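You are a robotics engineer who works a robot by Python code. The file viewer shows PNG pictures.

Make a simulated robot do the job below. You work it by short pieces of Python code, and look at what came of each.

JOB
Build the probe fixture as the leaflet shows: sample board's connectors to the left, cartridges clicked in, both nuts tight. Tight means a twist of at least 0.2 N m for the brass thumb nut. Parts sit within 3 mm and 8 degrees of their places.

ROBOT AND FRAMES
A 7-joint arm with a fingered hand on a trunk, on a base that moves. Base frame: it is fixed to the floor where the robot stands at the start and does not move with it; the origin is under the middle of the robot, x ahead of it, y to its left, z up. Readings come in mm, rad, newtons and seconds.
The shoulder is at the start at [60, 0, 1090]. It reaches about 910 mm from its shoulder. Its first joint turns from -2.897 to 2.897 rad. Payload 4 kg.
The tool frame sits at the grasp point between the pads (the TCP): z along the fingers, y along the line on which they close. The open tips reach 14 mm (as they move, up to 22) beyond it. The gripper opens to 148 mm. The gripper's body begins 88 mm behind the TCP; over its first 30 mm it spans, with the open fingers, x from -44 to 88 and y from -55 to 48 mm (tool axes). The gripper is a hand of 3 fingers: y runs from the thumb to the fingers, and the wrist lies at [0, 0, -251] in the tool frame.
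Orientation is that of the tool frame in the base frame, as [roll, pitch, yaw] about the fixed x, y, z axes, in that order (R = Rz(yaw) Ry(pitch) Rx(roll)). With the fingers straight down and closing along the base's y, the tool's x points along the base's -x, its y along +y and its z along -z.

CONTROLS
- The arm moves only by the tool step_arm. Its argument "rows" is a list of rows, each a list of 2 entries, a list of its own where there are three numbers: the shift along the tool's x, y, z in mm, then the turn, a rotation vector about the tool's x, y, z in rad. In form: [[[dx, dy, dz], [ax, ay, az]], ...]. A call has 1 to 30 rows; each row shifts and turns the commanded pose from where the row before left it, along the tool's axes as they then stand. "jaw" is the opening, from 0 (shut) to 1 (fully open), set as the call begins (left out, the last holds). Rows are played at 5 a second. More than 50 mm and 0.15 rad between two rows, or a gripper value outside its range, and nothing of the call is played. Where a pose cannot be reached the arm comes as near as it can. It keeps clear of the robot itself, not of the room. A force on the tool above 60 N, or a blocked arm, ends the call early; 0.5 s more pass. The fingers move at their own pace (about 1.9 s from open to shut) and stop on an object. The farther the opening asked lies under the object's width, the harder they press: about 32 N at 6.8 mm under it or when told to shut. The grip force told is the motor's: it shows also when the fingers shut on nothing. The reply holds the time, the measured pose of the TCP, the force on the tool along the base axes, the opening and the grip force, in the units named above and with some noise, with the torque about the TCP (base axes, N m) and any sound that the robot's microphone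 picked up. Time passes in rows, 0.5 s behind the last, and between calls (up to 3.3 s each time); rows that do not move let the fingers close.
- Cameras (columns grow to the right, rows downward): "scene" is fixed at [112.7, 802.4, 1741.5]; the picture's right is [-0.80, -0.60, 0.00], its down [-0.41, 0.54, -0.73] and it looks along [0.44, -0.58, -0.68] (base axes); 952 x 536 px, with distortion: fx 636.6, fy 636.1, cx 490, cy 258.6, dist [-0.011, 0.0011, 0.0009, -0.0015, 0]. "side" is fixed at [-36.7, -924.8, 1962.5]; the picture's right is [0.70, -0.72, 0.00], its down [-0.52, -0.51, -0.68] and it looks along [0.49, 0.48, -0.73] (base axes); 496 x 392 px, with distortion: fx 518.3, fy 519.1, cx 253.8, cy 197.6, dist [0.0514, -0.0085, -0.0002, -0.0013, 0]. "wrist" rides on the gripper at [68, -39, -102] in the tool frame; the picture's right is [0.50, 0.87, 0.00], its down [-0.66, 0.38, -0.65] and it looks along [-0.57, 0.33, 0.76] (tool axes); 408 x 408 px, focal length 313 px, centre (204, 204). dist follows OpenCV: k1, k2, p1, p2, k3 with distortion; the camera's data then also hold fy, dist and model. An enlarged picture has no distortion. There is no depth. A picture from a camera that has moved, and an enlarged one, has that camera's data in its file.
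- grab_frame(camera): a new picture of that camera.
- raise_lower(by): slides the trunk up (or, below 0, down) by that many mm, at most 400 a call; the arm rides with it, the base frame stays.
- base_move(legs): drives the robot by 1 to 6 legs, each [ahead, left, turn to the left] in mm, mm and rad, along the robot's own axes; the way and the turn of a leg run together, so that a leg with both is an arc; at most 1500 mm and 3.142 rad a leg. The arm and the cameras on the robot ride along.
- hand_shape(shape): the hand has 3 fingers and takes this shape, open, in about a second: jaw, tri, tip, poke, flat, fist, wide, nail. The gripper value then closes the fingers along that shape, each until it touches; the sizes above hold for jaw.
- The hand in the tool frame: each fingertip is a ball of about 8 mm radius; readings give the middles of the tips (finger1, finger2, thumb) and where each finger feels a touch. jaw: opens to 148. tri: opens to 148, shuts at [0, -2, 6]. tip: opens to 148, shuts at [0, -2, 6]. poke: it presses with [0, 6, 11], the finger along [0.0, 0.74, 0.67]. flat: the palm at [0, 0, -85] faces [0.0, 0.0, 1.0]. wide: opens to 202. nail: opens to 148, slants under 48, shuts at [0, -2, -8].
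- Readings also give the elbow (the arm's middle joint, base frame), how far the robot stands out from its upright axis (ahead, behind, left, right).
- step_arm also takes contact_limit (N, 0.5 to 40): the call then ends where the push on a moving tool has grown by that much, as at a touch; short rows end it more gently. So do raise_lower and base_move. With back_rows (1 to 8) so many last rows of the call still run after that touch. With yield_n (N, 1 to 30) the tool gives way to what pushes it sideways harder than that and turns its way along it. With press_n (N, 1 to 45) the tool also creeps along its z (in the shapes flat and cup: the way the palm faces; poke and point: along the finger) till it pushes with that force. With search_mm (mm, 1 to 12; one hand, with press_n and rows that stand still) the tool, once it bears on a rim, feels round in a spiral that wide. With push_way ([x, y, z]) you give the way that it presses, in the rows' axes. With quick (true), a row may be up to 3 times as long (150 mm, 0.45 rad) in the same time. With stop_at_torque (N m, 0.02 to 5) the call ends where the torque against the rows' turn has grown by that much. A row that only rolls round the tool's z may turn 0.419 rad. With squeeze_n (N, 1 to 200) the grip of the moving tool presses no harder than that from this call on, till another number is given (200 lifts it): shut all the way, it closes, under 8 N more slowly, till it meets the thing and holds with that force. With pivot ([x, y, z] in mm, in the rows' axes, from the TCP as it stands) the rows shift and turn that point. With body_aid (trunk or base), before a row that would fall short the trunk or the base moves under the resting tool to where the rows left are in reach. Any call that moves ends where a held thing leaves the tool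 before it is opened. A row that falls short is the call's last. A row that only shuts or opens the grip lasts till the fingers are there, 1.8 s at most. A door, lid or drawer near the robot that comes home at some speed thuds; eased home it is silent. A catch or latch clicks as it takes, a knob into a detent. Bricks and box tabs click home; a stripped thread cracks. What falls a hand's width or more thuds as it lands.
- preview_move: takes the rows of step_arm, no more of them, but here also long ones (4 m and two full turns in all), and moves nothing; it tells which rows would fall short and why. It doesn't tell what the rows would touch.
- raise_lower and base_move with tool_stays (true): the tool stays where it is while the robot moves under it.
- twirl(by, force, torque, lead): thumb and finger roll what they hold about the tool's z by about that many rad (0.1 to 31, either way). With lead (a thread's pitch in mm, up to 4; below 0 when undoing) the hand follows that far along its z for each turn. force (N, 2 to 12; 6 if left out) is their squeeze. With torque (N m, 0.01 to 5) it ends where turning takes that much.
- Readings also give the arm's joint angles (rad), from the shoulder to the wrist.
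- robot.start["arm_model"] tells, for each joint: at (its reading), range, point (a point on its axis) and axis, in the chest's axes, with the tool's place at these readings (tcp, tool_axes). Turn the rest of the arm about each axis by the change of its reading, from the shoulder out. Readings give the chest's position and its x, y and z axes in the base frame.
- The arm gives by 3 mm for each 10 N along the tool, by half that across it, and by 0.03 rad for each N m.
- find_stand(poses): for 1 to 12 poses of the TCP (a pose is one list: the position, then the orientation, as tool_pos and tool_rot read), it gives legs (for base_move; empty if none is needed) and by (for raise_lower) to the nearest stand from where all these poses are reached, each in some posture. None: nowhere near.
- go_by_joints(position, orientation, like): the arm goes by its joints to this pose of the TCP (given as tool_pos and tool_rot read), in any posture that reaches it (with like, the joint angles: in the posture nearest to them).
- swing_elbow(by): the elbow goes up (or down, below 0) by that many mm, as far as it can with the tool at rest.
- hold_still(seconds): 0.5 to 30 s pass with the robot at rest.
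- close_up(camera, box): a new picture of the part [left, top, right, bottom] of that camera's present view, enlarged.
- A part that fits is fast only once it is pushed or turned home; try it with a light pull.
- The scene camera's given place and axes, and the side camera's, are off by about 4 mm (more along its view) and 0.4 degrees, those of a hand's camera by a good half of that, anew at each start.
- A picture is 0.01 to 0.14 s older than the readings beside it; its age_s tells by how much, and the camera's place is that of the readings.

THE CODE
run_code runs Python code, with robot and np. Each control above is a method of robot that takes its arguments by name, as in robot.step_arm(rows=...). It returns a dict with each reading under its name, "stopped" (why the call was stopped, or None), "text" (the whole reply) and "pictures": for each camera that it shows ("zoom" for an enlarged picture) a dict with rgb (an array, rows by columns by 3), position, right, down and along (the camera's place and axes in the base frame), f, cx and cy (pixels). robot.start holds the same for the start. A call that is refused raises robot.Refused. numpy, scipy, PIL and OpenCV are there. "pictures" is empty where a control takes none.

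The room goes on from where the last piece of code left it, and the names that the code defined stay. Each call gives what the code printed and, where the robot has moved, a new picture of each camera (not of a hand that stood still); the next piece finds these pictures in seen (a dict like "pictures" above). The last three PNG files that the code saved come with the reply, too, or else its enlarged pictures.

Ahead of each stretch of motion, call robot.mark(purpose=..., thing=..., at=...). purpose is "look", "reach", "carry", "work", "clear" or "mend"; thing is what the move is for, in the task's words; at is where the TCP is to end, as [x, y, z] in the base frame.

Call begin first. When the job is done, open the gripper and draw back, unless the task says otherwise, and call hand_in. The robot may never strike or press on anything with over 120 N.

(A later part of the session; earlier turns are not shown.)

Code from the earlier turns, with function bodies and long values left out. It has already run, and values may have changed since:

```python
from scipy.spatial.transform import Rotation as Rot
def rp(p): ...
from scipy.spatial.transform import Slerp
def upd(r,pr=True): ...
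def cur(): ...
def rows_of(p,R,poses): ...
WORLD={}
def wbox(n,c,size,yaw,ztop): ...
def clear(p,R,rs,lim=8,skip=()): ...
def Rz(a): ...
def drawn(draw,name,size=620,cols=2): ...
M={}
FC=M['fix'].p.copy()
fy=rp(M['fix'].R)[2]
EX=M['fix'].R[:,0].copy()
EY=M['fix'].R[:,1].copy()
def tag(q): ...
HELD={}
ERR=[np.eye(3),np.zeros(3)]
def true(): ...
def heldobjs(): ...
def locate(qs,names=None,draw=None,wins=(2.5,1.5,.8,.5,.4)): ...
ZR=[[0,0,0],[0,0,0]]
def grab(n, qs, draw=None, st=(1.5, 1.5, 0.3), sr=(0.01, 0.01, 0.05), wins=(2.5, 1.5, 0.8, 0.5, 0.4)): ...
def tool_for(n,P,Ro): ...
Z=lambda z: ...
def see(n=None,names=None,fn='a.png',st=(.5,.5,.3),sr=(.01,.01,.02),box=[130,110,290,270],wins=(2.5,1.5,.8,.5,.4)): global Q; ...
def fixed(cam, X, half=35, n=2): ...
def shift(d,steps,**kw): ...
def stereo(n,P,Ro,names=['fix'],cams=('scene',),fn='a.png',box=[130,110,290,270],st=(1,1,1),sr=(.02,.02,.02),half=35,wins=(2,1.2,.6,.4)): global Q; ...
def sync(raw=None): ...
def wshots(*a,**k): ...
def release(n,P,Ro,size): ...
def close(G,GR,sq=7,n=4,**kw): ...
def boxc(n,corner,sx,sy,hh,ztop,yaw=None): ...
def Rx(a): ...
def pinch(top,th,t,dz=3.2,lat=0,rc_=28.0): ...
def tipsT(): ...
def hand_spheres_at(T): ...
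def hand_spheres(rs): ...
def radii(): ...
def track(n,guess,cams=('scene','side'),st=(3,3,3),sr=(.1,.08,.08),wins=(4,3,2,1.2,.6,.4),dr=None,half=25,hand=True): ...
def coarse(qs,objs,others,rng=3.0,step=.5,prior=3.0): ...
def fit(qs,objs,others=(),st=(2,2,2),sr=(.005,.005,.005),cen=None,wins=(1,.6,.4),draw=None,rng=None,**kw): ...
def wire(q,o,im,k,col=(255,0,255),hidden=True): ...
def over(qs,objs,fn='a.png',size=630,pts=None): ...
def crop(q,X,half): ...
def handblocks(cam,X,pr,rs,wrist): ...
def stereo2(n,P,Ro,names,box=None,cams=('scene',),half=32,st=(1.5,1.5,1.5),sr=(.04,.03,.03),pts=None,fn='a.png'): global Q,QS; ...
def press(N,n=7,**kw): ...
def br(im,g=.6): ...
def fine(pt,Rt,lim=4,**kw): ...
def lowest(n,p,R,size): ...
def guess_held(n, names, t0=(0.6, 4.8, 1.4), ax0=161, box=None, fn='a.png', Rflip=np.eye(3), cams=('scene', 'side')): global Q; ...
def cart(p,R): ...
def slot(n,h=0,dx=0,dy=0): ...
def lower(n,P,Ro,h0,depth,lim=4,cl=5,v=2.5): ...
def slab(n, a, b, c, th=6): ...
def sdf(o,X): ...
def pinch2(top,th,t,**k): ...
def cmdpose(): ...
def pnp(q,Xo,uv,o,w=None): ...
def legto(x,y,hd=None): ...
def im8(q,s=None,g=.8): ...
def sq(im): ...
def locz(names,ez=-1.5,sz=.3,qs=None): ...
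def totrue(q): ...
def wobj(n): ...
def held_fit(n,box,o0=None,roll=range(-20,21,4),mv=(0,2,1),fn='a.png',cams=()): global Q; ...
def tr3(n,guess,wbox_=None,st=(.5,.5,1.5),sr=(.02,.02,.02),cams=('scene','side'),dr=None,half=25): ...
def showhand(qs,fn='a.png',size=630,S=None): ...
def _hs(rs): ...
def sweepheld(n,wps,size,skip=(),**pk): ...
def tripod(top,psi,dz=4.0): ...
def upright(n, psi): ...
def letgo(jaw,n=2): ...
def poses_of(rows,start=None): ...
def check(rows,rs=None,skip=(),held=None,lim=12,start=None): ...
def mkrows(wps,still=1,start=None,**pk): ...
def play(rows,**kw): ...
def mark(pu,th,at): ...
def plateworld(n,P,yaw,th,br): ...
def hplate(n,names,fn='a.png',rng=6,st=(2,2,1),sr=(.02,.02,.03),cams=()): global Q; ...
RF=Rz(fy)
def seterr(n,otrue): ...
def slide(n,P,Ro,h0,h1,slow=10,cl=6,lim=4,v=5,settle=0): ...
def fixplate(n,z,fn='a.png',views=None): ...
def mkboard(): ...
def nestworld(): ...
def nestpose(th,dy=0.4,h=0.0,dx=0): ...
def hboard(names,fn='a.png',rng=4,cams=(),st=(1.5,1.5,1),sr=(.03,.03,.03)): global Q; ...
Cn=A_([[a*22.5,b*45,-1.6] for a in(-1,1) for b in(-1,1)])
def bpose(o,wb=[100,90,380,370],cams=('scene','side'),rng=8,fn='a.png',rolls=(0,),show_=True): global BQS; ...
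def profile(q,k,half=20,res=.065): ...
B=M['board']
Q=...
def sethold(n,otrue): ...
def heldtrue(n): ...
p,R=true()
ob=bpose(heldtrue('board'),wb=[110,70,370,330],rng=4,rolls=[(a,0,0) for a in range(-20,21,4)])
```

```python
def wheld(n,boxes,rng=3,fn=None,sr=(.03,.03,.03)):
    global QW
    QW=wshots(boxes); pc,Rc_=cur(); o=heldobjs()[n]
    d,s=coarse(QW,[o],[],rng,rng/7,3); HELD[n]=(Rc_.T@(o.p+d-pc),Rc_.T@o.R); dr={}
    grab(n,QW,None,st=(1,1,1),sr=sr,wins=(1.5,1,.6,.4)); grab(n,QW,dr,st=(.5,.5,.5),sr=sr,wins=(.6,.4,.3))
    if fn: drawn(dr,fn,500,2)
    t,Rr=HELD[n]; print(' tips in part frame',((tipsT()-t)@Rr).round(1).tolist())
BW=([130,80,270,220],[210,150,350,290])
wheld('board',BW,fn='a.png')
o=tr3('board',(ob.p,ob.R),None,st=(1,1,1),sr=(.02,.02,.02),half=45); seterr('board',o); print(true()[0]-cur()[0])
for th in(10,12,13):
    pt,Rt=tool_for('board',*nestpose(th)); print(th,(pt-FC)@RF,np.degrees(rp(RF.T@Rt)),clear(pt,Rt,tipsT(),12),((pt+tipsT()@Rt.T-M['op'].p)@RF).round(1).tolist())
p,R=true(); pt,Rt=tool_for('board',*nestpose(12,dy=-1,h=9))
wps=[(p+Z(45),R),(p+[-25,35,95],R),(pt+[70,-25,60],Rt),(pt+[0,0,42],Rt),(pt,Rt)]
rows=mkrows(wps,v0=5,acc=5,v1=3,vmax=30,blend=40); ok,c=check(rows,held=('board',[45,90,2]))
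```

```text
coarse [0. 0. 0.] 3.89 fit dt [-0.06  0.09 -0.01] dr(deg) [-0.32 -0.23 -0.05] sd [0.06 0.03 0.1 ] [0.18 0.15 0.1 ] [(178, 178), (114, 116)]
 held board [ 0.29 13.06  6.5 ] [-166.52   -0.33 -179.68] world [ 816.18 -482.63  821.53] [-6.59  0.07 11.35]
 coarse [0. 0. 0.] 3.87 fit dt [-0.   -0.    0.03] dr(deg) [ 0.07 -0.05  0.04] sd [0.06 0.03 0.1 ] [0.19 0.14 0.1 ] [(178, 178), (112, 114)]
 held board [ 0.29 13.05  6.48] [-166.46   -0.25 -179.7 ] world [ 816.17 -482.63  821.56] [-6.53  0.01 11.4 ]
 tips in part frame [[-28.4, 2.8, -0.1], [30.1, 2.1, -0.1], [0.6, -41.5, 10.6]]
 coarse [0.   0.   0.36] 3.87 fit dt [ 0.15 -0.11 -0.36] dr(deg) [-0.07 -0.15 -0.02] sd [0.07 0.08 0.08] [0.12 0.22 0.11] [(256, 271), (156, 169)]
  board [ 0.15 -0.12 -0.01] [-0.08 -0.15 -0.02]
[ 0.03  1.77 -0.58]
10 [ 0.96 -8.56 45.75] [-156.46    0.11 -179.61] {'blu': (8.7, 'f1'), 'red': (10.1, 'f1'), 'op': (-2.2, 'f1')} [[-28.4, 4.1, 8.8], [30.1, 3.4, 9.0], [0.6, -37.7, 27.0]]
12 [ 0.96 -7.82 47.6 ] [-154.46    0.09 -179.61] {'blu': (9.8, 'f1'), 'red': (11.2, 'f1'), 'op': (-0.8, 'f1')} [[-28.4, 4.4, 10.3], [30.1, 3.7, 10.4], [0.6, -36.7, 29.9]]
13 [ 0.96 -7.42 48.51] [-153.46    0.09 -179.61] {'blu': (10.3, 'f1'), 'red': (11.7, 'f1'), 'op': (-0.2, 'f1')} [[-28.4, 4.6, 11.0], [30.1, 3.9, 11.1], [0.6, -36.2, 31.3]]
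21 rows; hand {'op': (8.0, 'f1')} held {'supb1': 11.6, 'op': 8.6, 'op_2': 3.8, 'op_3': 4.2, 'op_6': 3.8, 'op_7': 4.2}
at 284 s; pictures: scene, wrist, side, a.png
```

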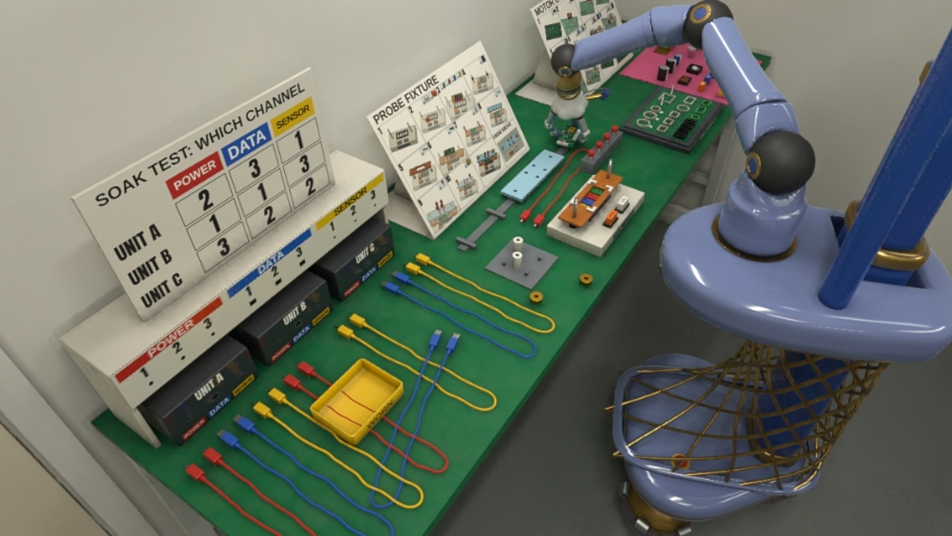

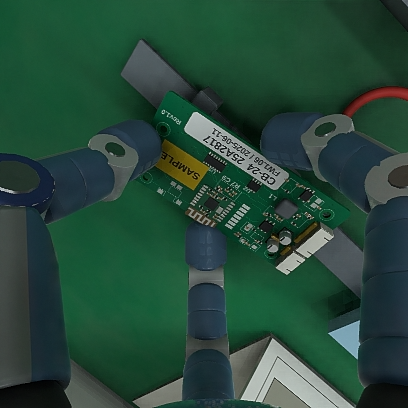

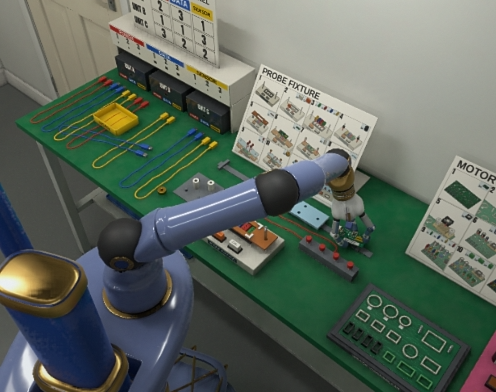

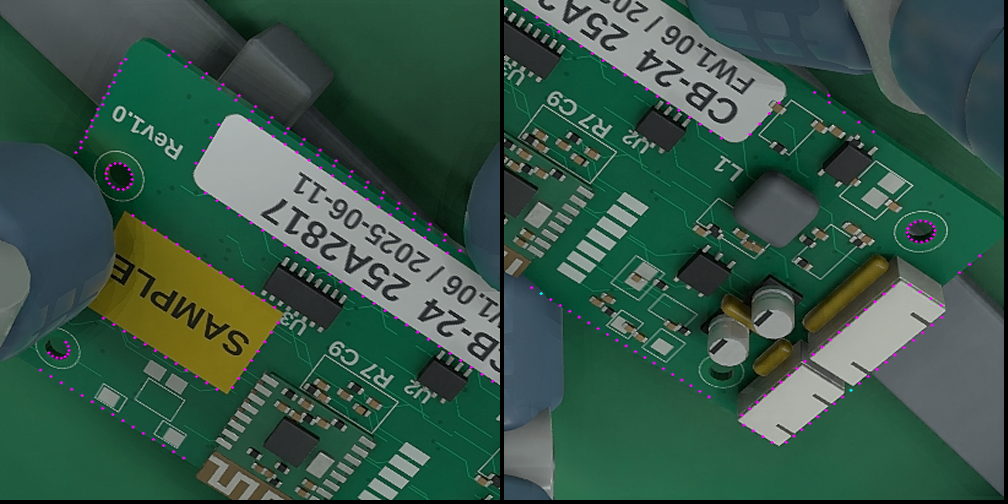

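```python
p,R=true(); pt,Rt=tool_for('board',*nestpose(13,dy=-1,h=9))
wps=[(p+Z(45),R),(p+[-25,35,95],R),(pt+[70,-25,60],Rt),(pt+[0,0,42],Rt),(pt,Rt)]
rows=mkrows(wps,v0=5,acc=5,v1=3,vmax=30,blend=40); ok,c=check(rows,held=('board',[45,90,2])); assert ok
r=play(rows)
def nestlook(fn='a.png'):
    wheld('board',BW)
    global Q
    Q=wshots(([0,0,204,204],[204,0,408,204],[0,204,204,408],[204,204,408,408])); dr={}; locate(Q,['op','fix','prog','cal','b1','b2'],wins=(1.5,1,.6,.4),draw=dr)
    ot=heldtrue('board'); rep(ot); d2={}; o=tr3('board',(ot.p,ot.R),None,st=(.7,.7,.7),sr=(.01,.01,.01),half=45,dr=d2); rep(o); dr.update(d2); drawn(dr,fn,420,3); return o
def rep(o):
    N=M['op']; print(' corners in nest',((o.p+Cn@o.R.T-N.p)@N.R).round(2).tolist(),'rot',np.degrees(rp(N.R.T@o.R)).round(2))
ob=nestlook()
```

```text
21 rows; hand {'op': (8.7, 'f1')} held {'supb1': 11.6, 'op': 8.6, 'op_2': 3.8, 'op_3': 4.2, 'op_6': 3.8, 'op_7': 4.2} 
t 289.9 stop None pos [618.4, -255.6, 883.9] rot [-2.671, -0.002, -3.071] F [-0.4, -0.4, 0.3] T [0.02, 0.02, -0.02] w 47.5 g 2.3
    {'fingertips': [[28.7, 15.9, 5.8], [-29.8, 14.9, 6.2], [-0.1, -29.8, 5.9]], 'touch': [[22.9, 15.5, 5.7], [-22.3, 14.3, 6.4], None], 'joint angles': [-2.171, -0.737, -2.135, 2.201, -1.197, 1.192, -0.353], "joints allow a turn about the tool's z of": [3.491, -2.793]}
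 (pose moved since reply by [ 0.49 -1.27  2.11] )
 coarse [ 0.36  0.   -0.71] 3.36 fit dt [-1.05  0.57  1.43] dr(deg) [-2.04 -0.28  0.07] sd [0.06 0.03 0.1 ] [0.18 0.12 0.11] [(179, 179), (121, 122)]
 held board [ 0.11 13.22  6.54] [-168.51   -0.08 -179.69] world [ 618.48 -246.32  875.21] [-15.1    0.12   3.61]
 coarse [ 0.18  0.   -0.36] 4.1 fit dt [-0.18  0.    0.35] dr(deg) [ 0.08 -0.04  0.08] sd [0.06 0.03 0.1 ] [0.17 0.12 0.11] [(179, 179), (112, 114)]
 held board [ 0.12 13.23  6.55] [-168.43   -0.   -179.74] world [ 618.48 -246.32  875.21] [-15.03   0.08   3.69]
 tips in part frame [[-28.6, 2.6, 0.2], [29.9, 1.8, -0.0], [0.4, -42.0, 9.3]]
 coarse [ 1.07 -1.07  0.54] 3.55 fit dt [-0.08  0.    0.33] dr(deg) [-0.06  0.02 -0.17] sd [0.06 0.05 0.07] [0.05 0.07 0.03] [(149, 150), (283, 287), (38, 38)]
 true [ 617.9  -255.81  885.14] tilt(deg) [  1.82 -26.74] yaw 4.16
 corners in nest [[-22.53, -42.33, 29.2], [-22.98, 44.51, 5.54], [22.47, -42.08, 29.25], [22.02, 44.75, 5.59]] rot [-15.24  -0.07   0.31]
 coarse [-0.25  0.25  0.25] 3.8 fit dt [ 0.28 -0.24 -0.13] dr(deg) [-0.11  0.13 -0.11] sd [0.06 0.07 0.08] [0.12 0.21 0.12] [(162, 167), (184, 220)]
  board [0.03 0.01 0.12] [-0.1   0.13 -0.11]
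 corners in nest [[-22.56, -42.25, 29.44], [-22.9, 44.54, 5.64], [22.44, -42.09, 29.39], [22.1, 44.7, 5.59]] rot [-15.34   0.07   0.21]
at 290 s; pictures: scene, wrist, side, a.png
```

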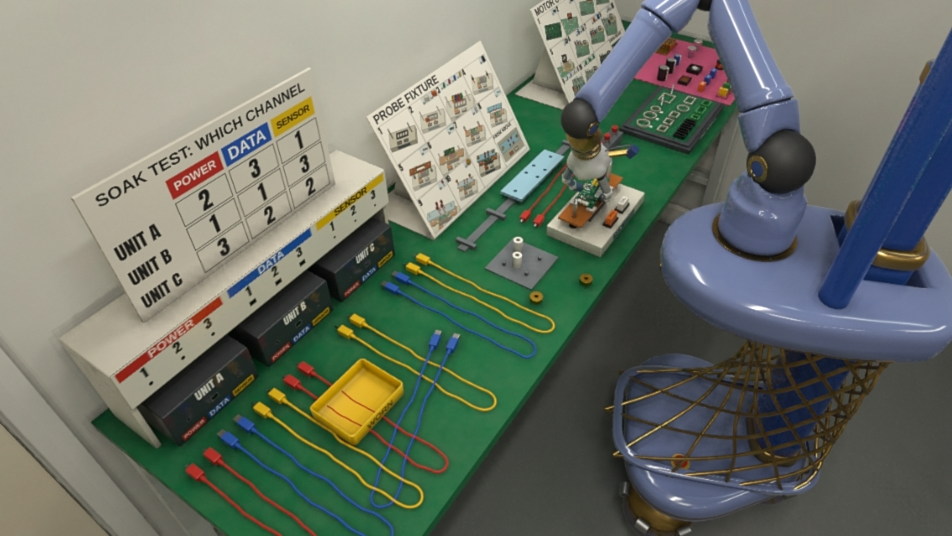

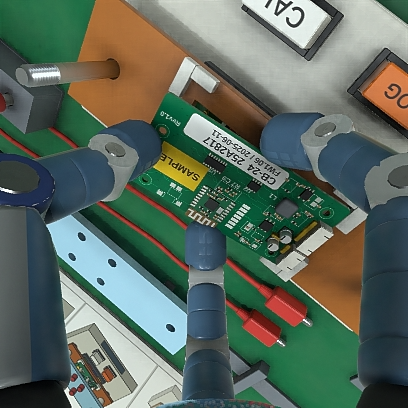

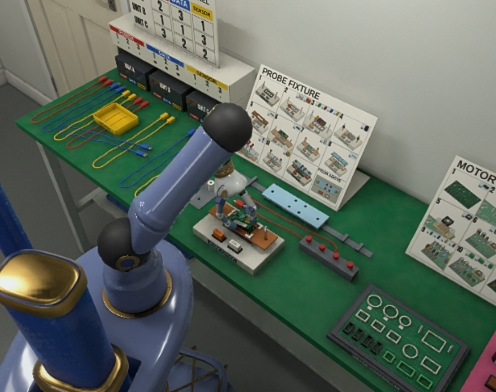

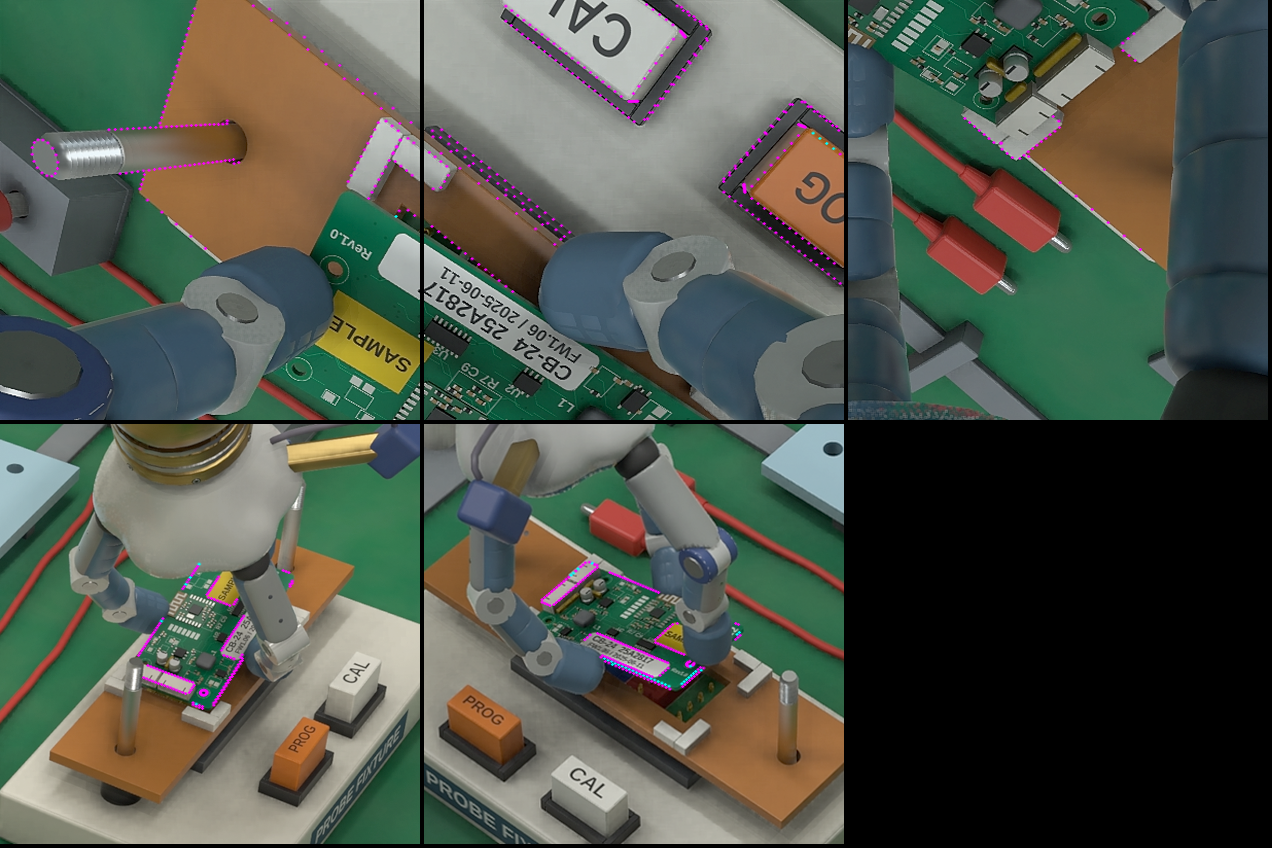

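```python
p,R=true(); d=.35*EX-.25*EY; R2=Rz(np.radians(-.15))@R
r=upd(robot.step_arm(rows=rows_of(p,R,[(p+d-Z(.3),R2),(p+d-Z(2.3),R2),(p+d-Z(4.3),R2),(p+d-Z(6),R2),(p+d-Z(7.2),R2)]),contact_limit=3))
ob=nestlook(); p,R=true(); print(((p+tipsT()@R.T-M['op'].p)@RF).round(1).tolist())
```

```text
t 291.6 stop stopped in row 5: the held thing left the tool; the commanded pose is now the measured one pos [618.7, -257.9, 878.1] rot [-2.671, -0.002, -3.073] F [-0.2, 0.1, 0.4] T [0.0, 0.0, 0.0] w 47.5 g 2.3
    {'fingertips': [[29.3, 14.8, 6.5], [-29.8, 14.9, 6.2], [-0.1, -29.8, 5.9]], 'touch': [[23.0, 16.2, 7.6], [-23.2, 15.4, 6.6], None], 'joint angles': [-2.178, -0.752, -2.149, 2.203, -1.216, 1.185, -0.337], "joints allow a turn about the tool's z of": [3.491, -2.793], 'stopped in row 5': 'the held thing left the tool; the commanded pose is now the measured one'}
 (pose moved since reply by [-2.27  1.21  0.5 ] )
 coarse [0. 0. 0.] 3.69 fit dt [ 0.49 -0.3  -0.18] dr(deg) [ 1.76  0.21 -0.14] sd [0.06 0.03 0.1 ] [0.18 0.12 0.1 ] [(179, 179), (109, 110)]
 held board [ 0.08 12.85  6.46] [-166.66   -0.15 -179.66] world [ 614.69 -247.12  866.16] [-13.55   0.13   3.9 ]
 coarse [ 0.18  0.   -0.36] 4.14 fit dt [-0.17 -0.01  0.33] dr(deg) [0.08 0.01 0.03] sd [0.05 0.03 0.09] [0.16 0.12 0.09] [(177, 177), (124, 126)]
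 held board [ 0.07 12.86  6.49] [-166.58   -0.14 -179.69] world [ 614.7  -247.12  866.14] [-13.48   0.14   3.94]
 tips in part frame [[-29.2, 1.7, -0.5], [29.9, 2.2, -0.2], [0.4, -41.4, 10.5]]
 coarse [-1.61 -0.54 -0.  ] 3.46 fit dt [-0.12  0.54  0.31] dr(deg) [-0.32  0.06 -0.02] sd [0.05 0.04 0.06] [0.05 0.07 0.03] [(141, 142), (253, 255), (59, 59)]
 true [ 618.16 -256.69  878.29] tilt(deg) [  1.77 -26.56] yaw 4.17
 corners in nest [[-22.35, -43.79, 21.1], [-22.67, 43.83, 0.53], [22.65, -43.63, 21.04], [22.33, 43.98, 0.47]] rot [-13.22   0.07   0.19]
 coarse [0.25 0.   0.  ] 3.89 fit dt [-0.28 -0.07  0.03] dr(deg) [-0.3  -0.09 -0.05] sd [0.06 0.07 0.08] [0.12 0.22 0.12] [(142, 150), (211, 231)]
  board [-0.03 -0.07  0.03] [-0.31 -0.07 -0.05]
 corners in nest [[-22.43, -43.79, 21.34], [-22.65, 43.71, 0.29], [22.57, -43.68, 21.34], [22.35, 43.82, 0.29]] rot [-13.53   0.     0.14]
[[-29.3, 1.9, 11.5], [29.8, 2.7, 11.6], [0.5, -37.4, 32.0]]
at 298 s; pictures: scene, wrist, side, a.png
```

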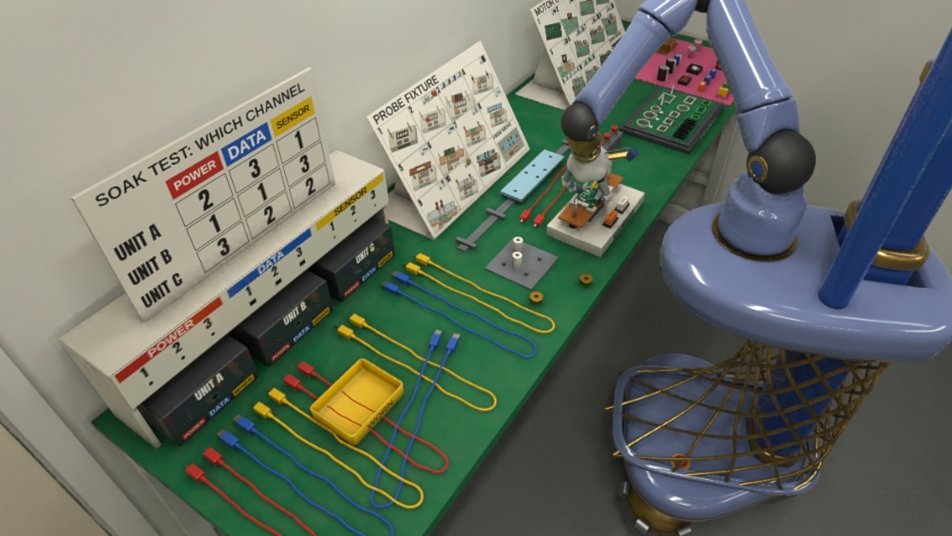

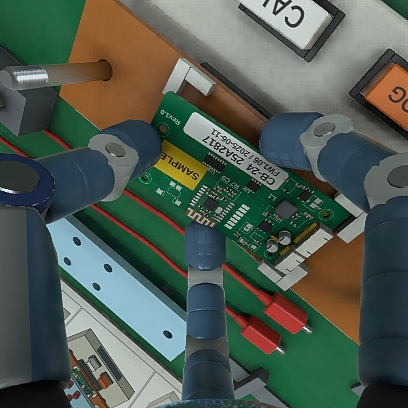

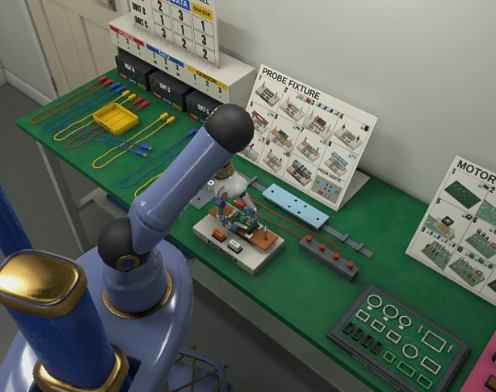

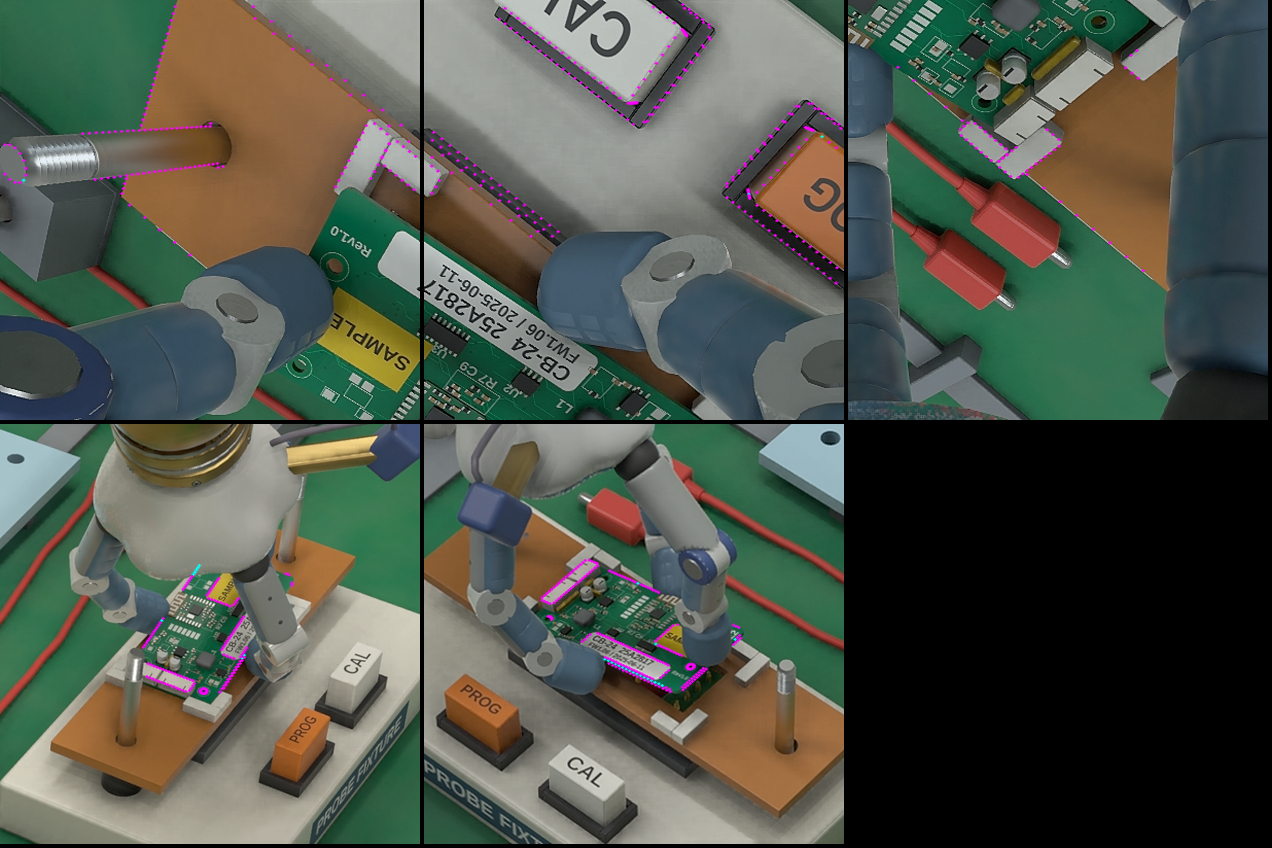

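```python
p,R=true(); d=.9*EY
r=upd(robot.step_arm(rows=rows_of(p,R,[(p+d*.6-Z(1.5),R),(p+d-Z(3),R)]),contact_limit=2.5))
ob=nestlook(); p,R=true(); print(((p+tipsT()@R.T-M['op'].p)@RF).round(1).tolist())
```

```text
t 300.7 stop stopped in row 2: the force on the tool changed by as much as was asked; the commanded pose now lies on the row's line, as far along as the tool got pos [619.2, -257.9, 877.6] rot [-2.671, -0.004, -3.072] F [0.6, 1.0, 1.4] T [0.04, -0.01, 0.02] w 47.3 g 1.6
    {'fingertips': [[29.3, 14.8, 6.5], [-28.7, 13.8, 6.4], [-0.1, -29.8, 5.9]], 'touch': [[24.2, 15.4, 9.2], [-22.9, 15.4, 7.3], None], 'joint angles': [-2.178, -0.756, -2.15, 2.201, -1.218, 1.185, -0.339], "joints allow a turn about the tool's z of": [3.491, -2.793], 'stopped in row 2': "the force on the tool changed by as much as was asked; the commanded pose now lies on the row's line, as far along as the tool got"}
 (pose moved since reply by [-0.83 -1.01  0.5 ] )
 coarse [0. 0. 0.] 4.12 fit dt [-0.18  0.07  0.45] dr(deg) [-0.16 -0.05  0.21] sd [0.05 0.03 0.1 ] [0.19 0.12 0.1 ] [(175, 175), (124, 125)]
 held board [ 0.27 12.34  6.24] [-166.75   -0.01 -179.87] world [ 619.24 -250.71  866.67] [-13.37  -0.04   3.96]
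 coarse [ 0.18  0.   -0.18] 4.13 fit dt [-0.18 -0.01  0.17] dr(deg) [0.13 0.04 0.06] sd [0.05 0.03 0.1 ] [0.18 0.12 0.1 ] [(175, 176), (122, 126)]
 held board [ 0.27 12.34  6.25] [-166.61   -0.01 -179.93] world [ 619.25 -250.72  866.66] [-13.23  -0.01   4.01]
 tips in part frame [[-29.0, 2.3, -0.8], [29.0, 1.4, -0.5], [0.4, -40.9, 10.1]]
 coarse [-0.54 -2.14  0.54] 3.45 fit dt [ 0.2  -0.09 -0.24] dr(deg) [-0.29 -0.03 -0.02] sd [0.04 0.04 0.06] [0.05 0.07 0.03] [(137, 137), (245, 247), (60, 60)]
 true [ 618.71 -256.69  877.81] tilt(deg) [  1.74 -26.59] yaw 4.13
 corners in nest [[-21.83, -44.25, 21.09], [-22.49, 43.34, 0.45], [23.17, -43.93, 21.03], [22.5, 43.67, 0.38]] rot [-13.26   0.08   0.42]
 coarse [0. 0. 0.] 3.89 fit dt [-0.02 -0.12 -0.  ] dr(deg) [-0.25 -0.14 -0.  ] sd [0.06 0.07 0.08] [0.12 0.22 0.12] [(143, 148), (210, 233)]
  board [-0.03 -0.11 -0.  ] [-0.26 -0.12 -0.  ]
 corners in nest [[-21.87, -44.33, 21.24], [-22.49, 43.18, 0.2], [23.13, -44.0, 21.27], [22.51, 43.5, 0.23]] rot [-13.52  -0.04   0.41]
[[-28.7, 1.9, 11.0], [29.3, 1.6, 11.5], [1.1, -37.4, 31.5]]
at 307 s; pictures: scene, wrist, side, a.png
```

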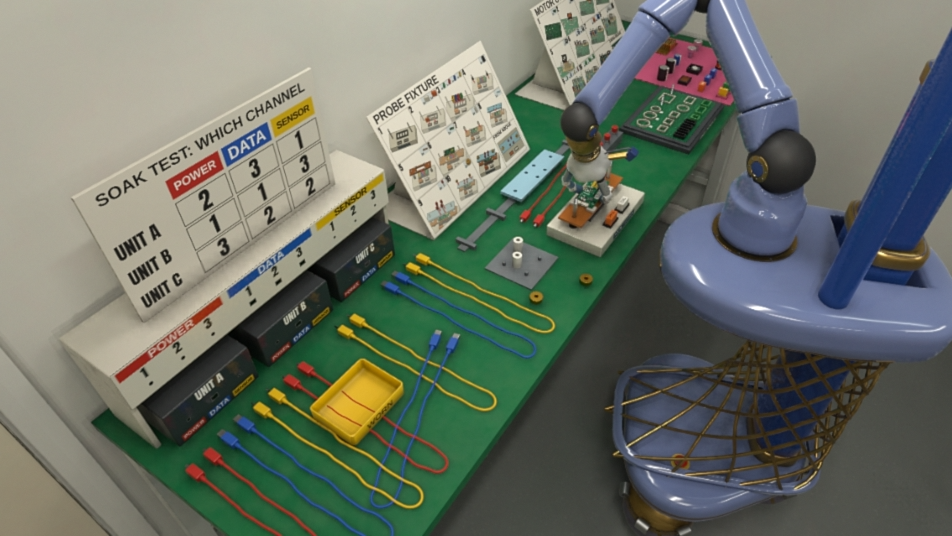

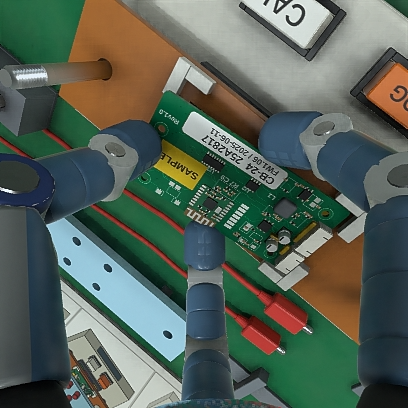

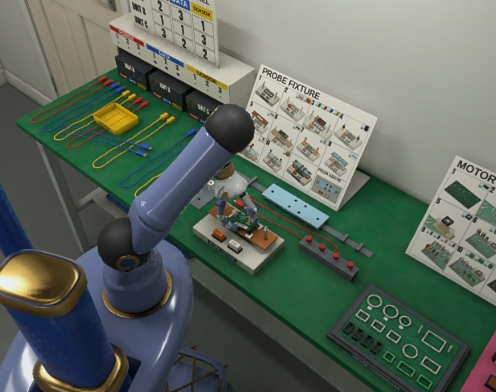

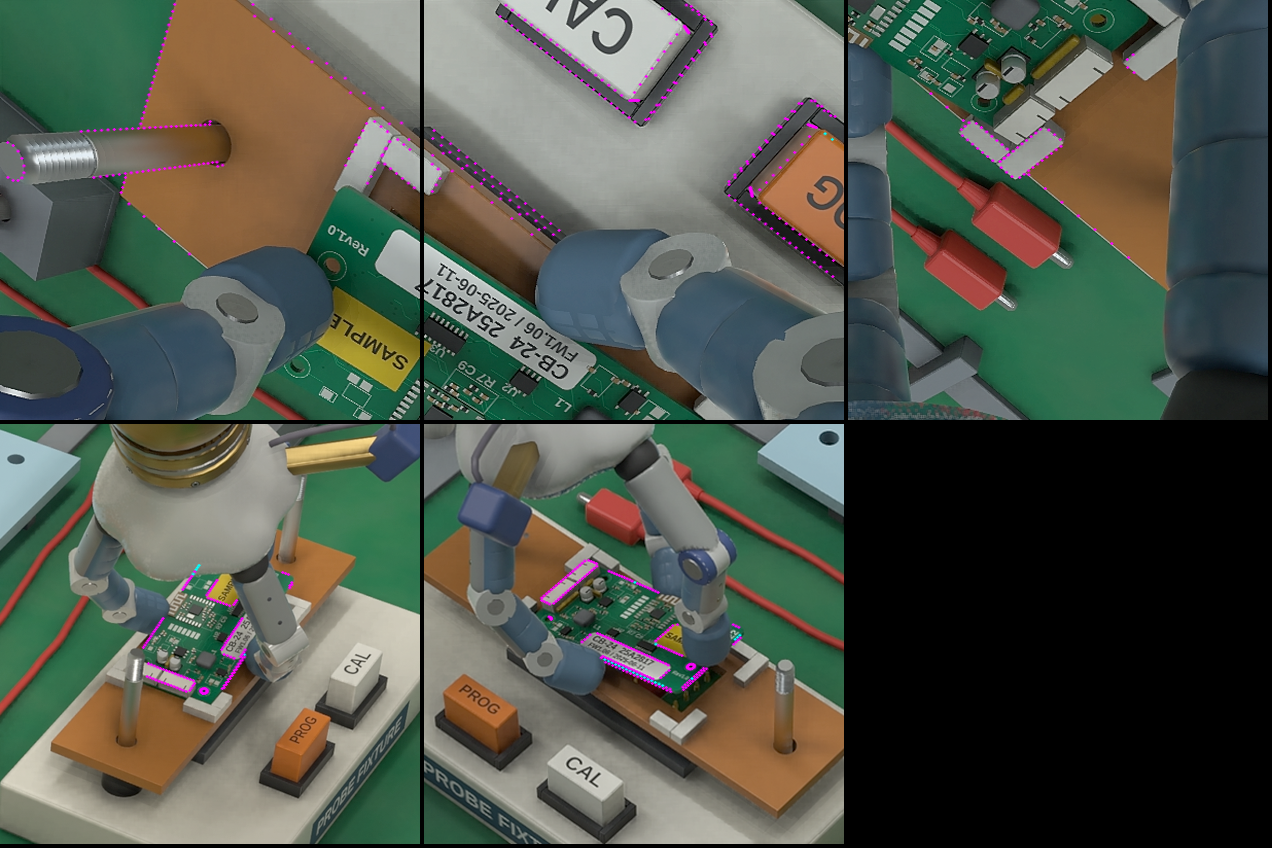

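```python
p,R=true(); d=1.5*EY-.3*EX+Z(1.0); R2=Rz(np.radians(-.3))@R
r=upd(robot.step_arm(rows=rows_of(p,R,[(p+d,R2)])))
ob=nestlook(); p,R=true(); print(((p+tipsT()@R.T-M['op'].p)@RF).round(1).tolist())
```

```text
t 309.6 stop None pos [616.3, -255.8, 878.4] rot [-2.669, -0.003, -3.071] F [1.0, 0.0, 0.5] T [0.0, 0.01, 0.03] w 47.5 g 2.2
    {'fingertips': [[29.3, 14.8, 6.5], [-29.5, 14.8, 6.2], [-0.1, -29.8, 5.9]], 'touch': [[23.9, 15.3, 5.6], [-21.9, 15.1, 5.8], None], 'joint angles': [-2.18, -0.752, -2.147, 2.203, -1.215, 1.187, -0.335], "joints allow a turn about the tool's z of": [3.491, -2.793]}
 (pose moved since reply by [ 1.11 -0.14  1.49] )
 coarse [0. 0. 0.] 4.05 fit dt [-0.36  0.1   0.53] dr(deg) [-0.75 -0.27 -0.56] sd [0.06 0.03 0.1 ] [0.17 0.13 0.1 ] [(178, 178), (121, 122)]
 held board [ 0.2  12.58  6.5 ] [-167.37   -0.07 -179.33] world [ 616.91 -245.42  868.17] [-13.95  -0.05   3.5 ]
 coarse [ 0.18  0.   -0.36] 4.14 fit dt [-0.18 -0.01  0.36] dr(deg) [-0.04 -0.   -0.02] sd [0.06 0.03 0.1 ] [0.18 0.13 0.1 ] [(174, 175), (121, 122)]
 held board [ 0.2  12.57  6.5 ] [-167.41   -0.08 -179.31] world [ 616.91 -245.42  868.17] [-13.99  -0.05   3.48]
 tips in part frame [[-29.1, 1.8, -0.4], [29.7, 2.6, -0.2], [0.8, -41.2, 9.8]]
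 coarse [-0.54 -0.54  1.61] 3.56 fit dt [ 0.31 -0.16 -0.12] dr(deg) [-0.03  0.05  0.02] sd [0.05 0.04 0.07] [0.05 0.07 0.03] [(143, 143), (248, 253), (56, 56)]
 true [ 617.65 -255.26  878.4 ] tilt(deg) [  1.74 -26.79] yaw 4.14
 corners in nest [[-23.19, -42.33, 22.02], [-22.9, 44.9, -0.16], [21.81, -42.45, 22.12], [22.1, 44.77, -0.06]] rot [-14.26  -0.13  -0.16]
 coarse [0.   0.   0.25] 3.89 fit dt [-0.15  0.08 -0.03] dr(deg) [ 0.23 -0.14  0.1 ] sd [0.06 0.07 0.08] [0.12 0.22 0.12] [(139, 146), (209, 232)]
  board [-0.15  0.09  0.22] [ 0.22 -0.15  0.1 ]
 corners in nest [[-23.29, -42.31, 22.01], [-23.09, 45.0, 0.18], [21.71, -42.36, 22.23], [21.91, 44.95, 0.39]] rot [-14.04  -0.28  -0.06]
[[-29.7, 3.3, 11.6], [29.1, 4.0, 11.7], [0.1, -35.9, 32.2]]
at 316 s; pictures: scene, wrist, side, a.png
```

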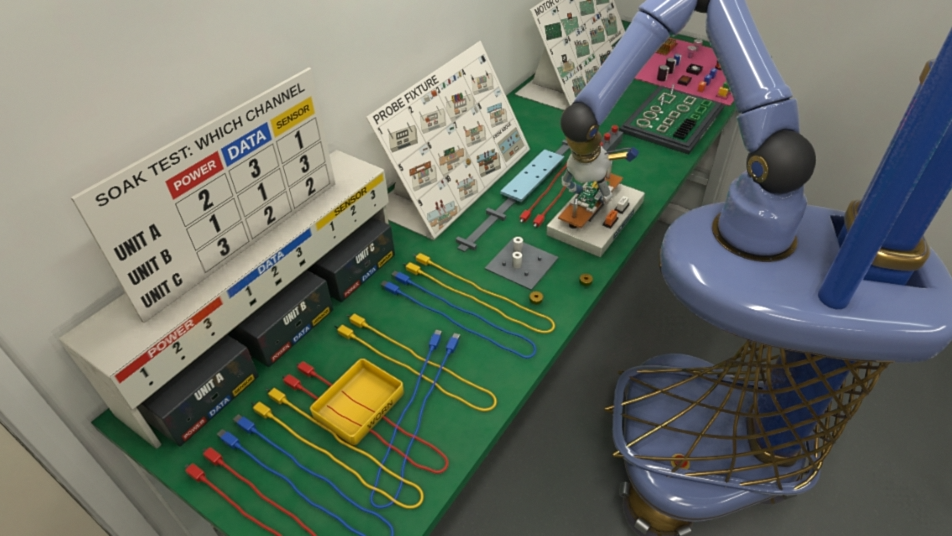

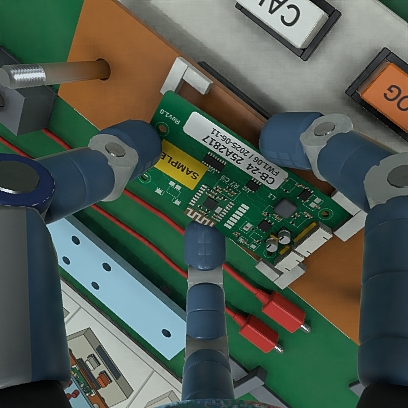

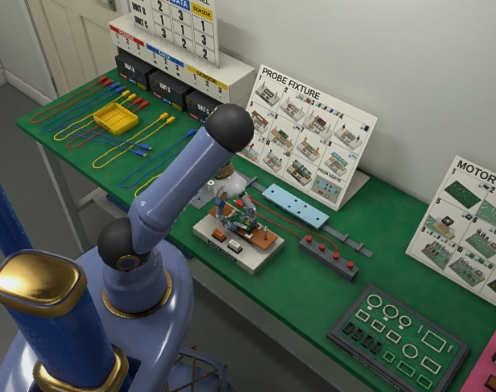

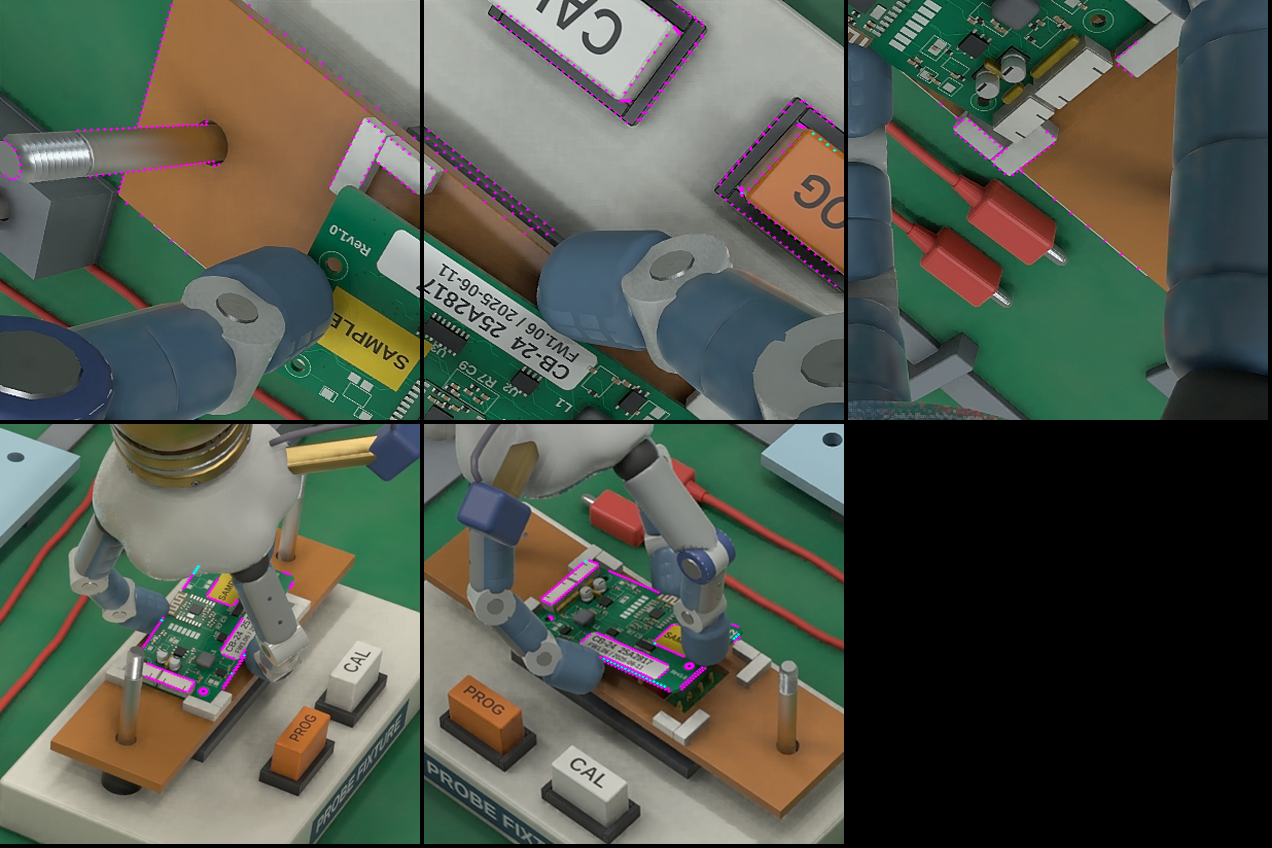

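```python
p,R=true(); mark('clear','sample board',p+Z(70))
r=upd(robot.step_arm(rows=rows_of(p,R,[(p+.45*EX-.7*EY+Z(.5),R)])+[ZR],jaw=0.42))
HELD.pop('board'); N=M['op']; M['board']=M['board'].moved(N.p+Z(1.6),N.R)
Q=wshots(([0,0,204,204],[204,0,408,204],[0,204,204,408],[204,204,408,408])); locate(Q,['op','fix','prog','cal','b1','b2'],wins=(1.5,1,.6,.4))
ob=bpose(M['board'],wb=[110,50,370,310],rng=3,rolls=[(a,0,0) for a in(0,-3)]); rep(ob)
```

```text
t 317.5 stop None pos [618.1, -256.4, 879.1] rot [-2.669, -0.003, -3.071] F [-0.6, -0.1, 0.9] T [-0.01, 0.0, 0.04] w 62.3 g 0.1
    {'fingertips': [[33.7, 19.8, 5.5], [-34.0, 20.4, 6.3], [-0.6, -38.4, 5.7]], 'joint angles': [-2.178, -0.752, -2.145, 2.201, -1.213, 1.189, -0.339], "joints allow a turn about the tool's z of": [3.491, -2.793]}
 (pose moved since reply by [-1.01 -0.27  0.84] )
 coarse [-1.61 -0.54  1.07] 3.79 fit dt [ 0.42 -0.06 -0.59] dr(deg) [-0.08  0.15 -0.02] sd [0.04 0.04 0.06] [0.05 0.07 0.02] [(182, 183), (258, 262), (1, 1), (69, 69)]
 true [ 618.28 -256.07  879.47] tilt(deg) [  1.74 -26.68] yaw 4.17
 coarse [0.   0.   0.36] 3.85 fit dt [-0.09  0.2  -0.08] dr(deg) [-0.09  0.35 -0.28] sd [0.04 0.03 0.06] [0.08 0.14 0.06] [(326, 332), (209, 232), (265, 298)]
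 coarse [0. 0. 0.] 3.93 fit dt [ 0.   -0.   -0.01] dr(deg) [ 0.   -0.02  0.01] sd [0.04 0.03 0.06] [0.09 0.14 0.06] [(326, 332), (210, 233), (264, 298)]
 board [-179.55  254.61   44.09] [-0.07  0.34 -0.27]
 tips in board [[-33.6, 7.0, 9.3], [34.1, 8.1, 8.5], [1.3, -44.6, 35.4]]
 corners in nest [[-22.8, -44.7, 0.45], [-22.37, 45.3, 0.35], [22.2, -44.91, 0.19], [22.63, 45.09, 0.09]] rot [-0.07  0.34 -0.27]
at 318 s; pictures: scene, wrist, side, a.png
```

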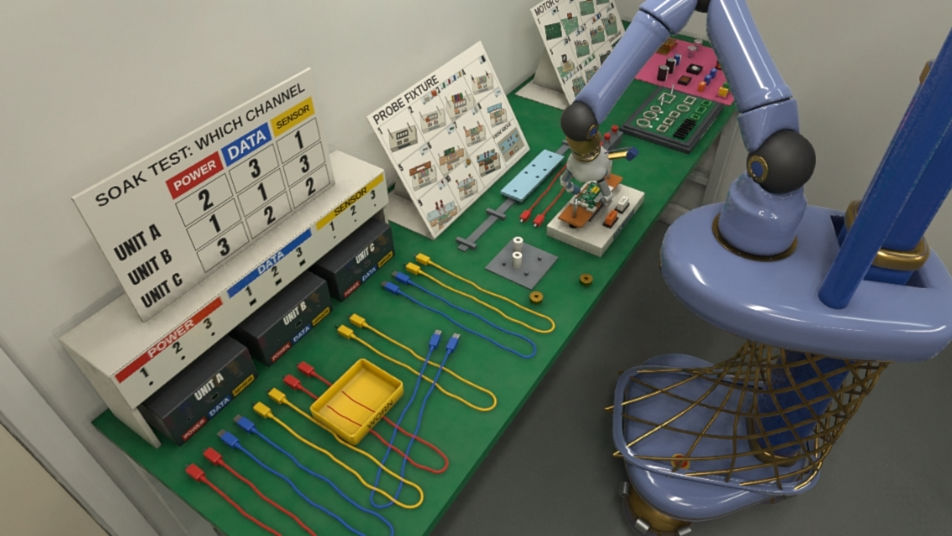

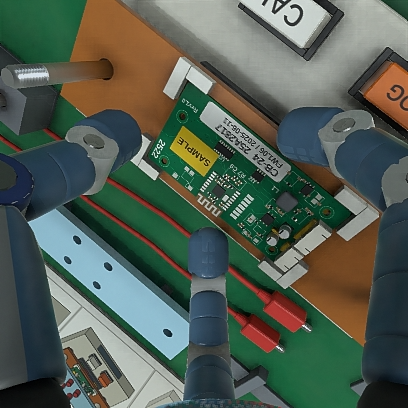

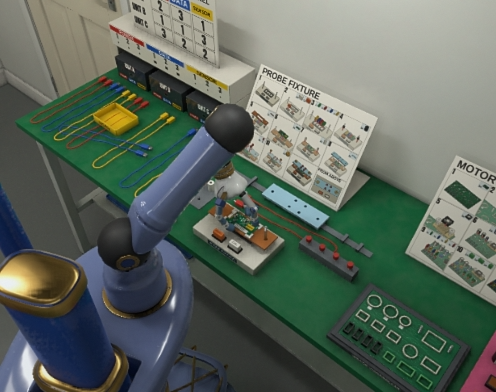

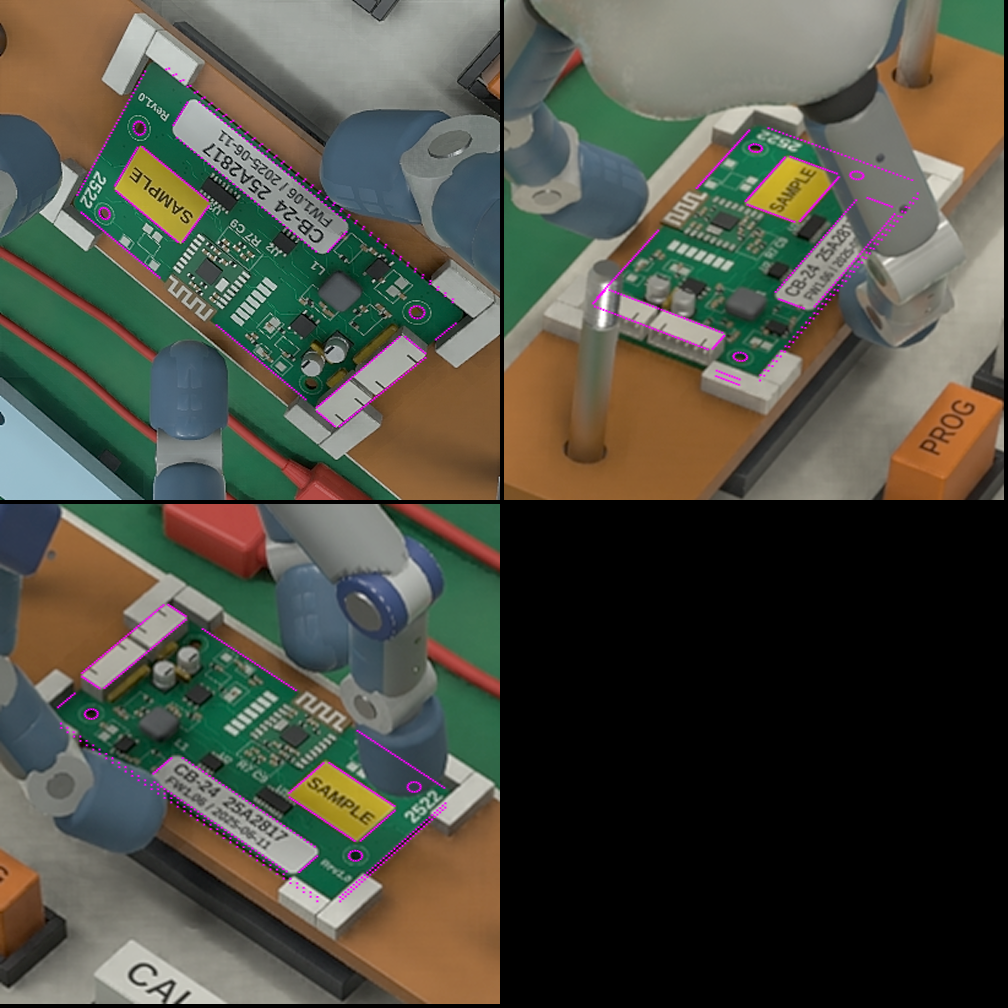

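```python
M['board']=ob; wbox('board',ob.p+Z(5),[45,90,7],fy,ob.p[2]+5)
G,GR=tripod(M['w1'].p,33,7.0)
p,R=true(); Rm=Slerp([0,1],Rot.from_matrix([R,GR]))
wps=[(p+Z(68),Rm(.1).as_matrix()),(G+[-10,-30,112],GR),(G+Z(60),GR),(G+Z(30),GR)]
rows=mkrows(wps,v0=6,acc=10,v1=5,blend=28,still=0); ok,c=check(rows); assert ok and c>0
mark('reach','white spacer',G); r=play(rows)
see(None,['w1','w2'],box=[130,110,290,270],wins=(1.5,1,.6,.4)); print(true()[0]-cur()[0],G-true()[0])
```

```text
13 rows; hand {'op': (6.8, 'f2'), 'board': (6.5, 'f2')} held {} 
t 320.6 stop None pos [680.7, -47.3, 860.1] rot [-3.137, -0.006, -2.573] F [0.5, 0.6, 0.3] T [-0.02, 0.03, -0.05] w 62.5 g 0.1
    {'fingertips': [[33.7, 19.8, 5.5], [-34.0, 20.4, 6.3], [-0.6, -38.4, 5.7]], 'joint angles': [-2.375, -1.049, -1.998, 1.808, -1.105, 1.091, -0.878], "joints allow a turn about the tool's z of": [4.189, -2.094]}
 (pose moved since reply by [-0.2  -1.31  0.67] )
 coarse [-0.54 -0.    0.54] 4.14 fit dt [ 0.01 -0.1   0.4 ] dr(deg) [-0.02 -0.06  0.03] sd [0.08 0.09 0.15] [0.12 0.1  0.07] [(44, 45), (152, 153), (3, 3), (167, 167)]
 true [681.02 -48.51 859.83] tilt(deg) [ 0.03 -0.3 ] yaw 32.52
[ 0.53  0.1  -0.94] [ -1.45  -0.32 -28.5 ]
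at 321 s; pictures: scene, wrist, side, a.png
```

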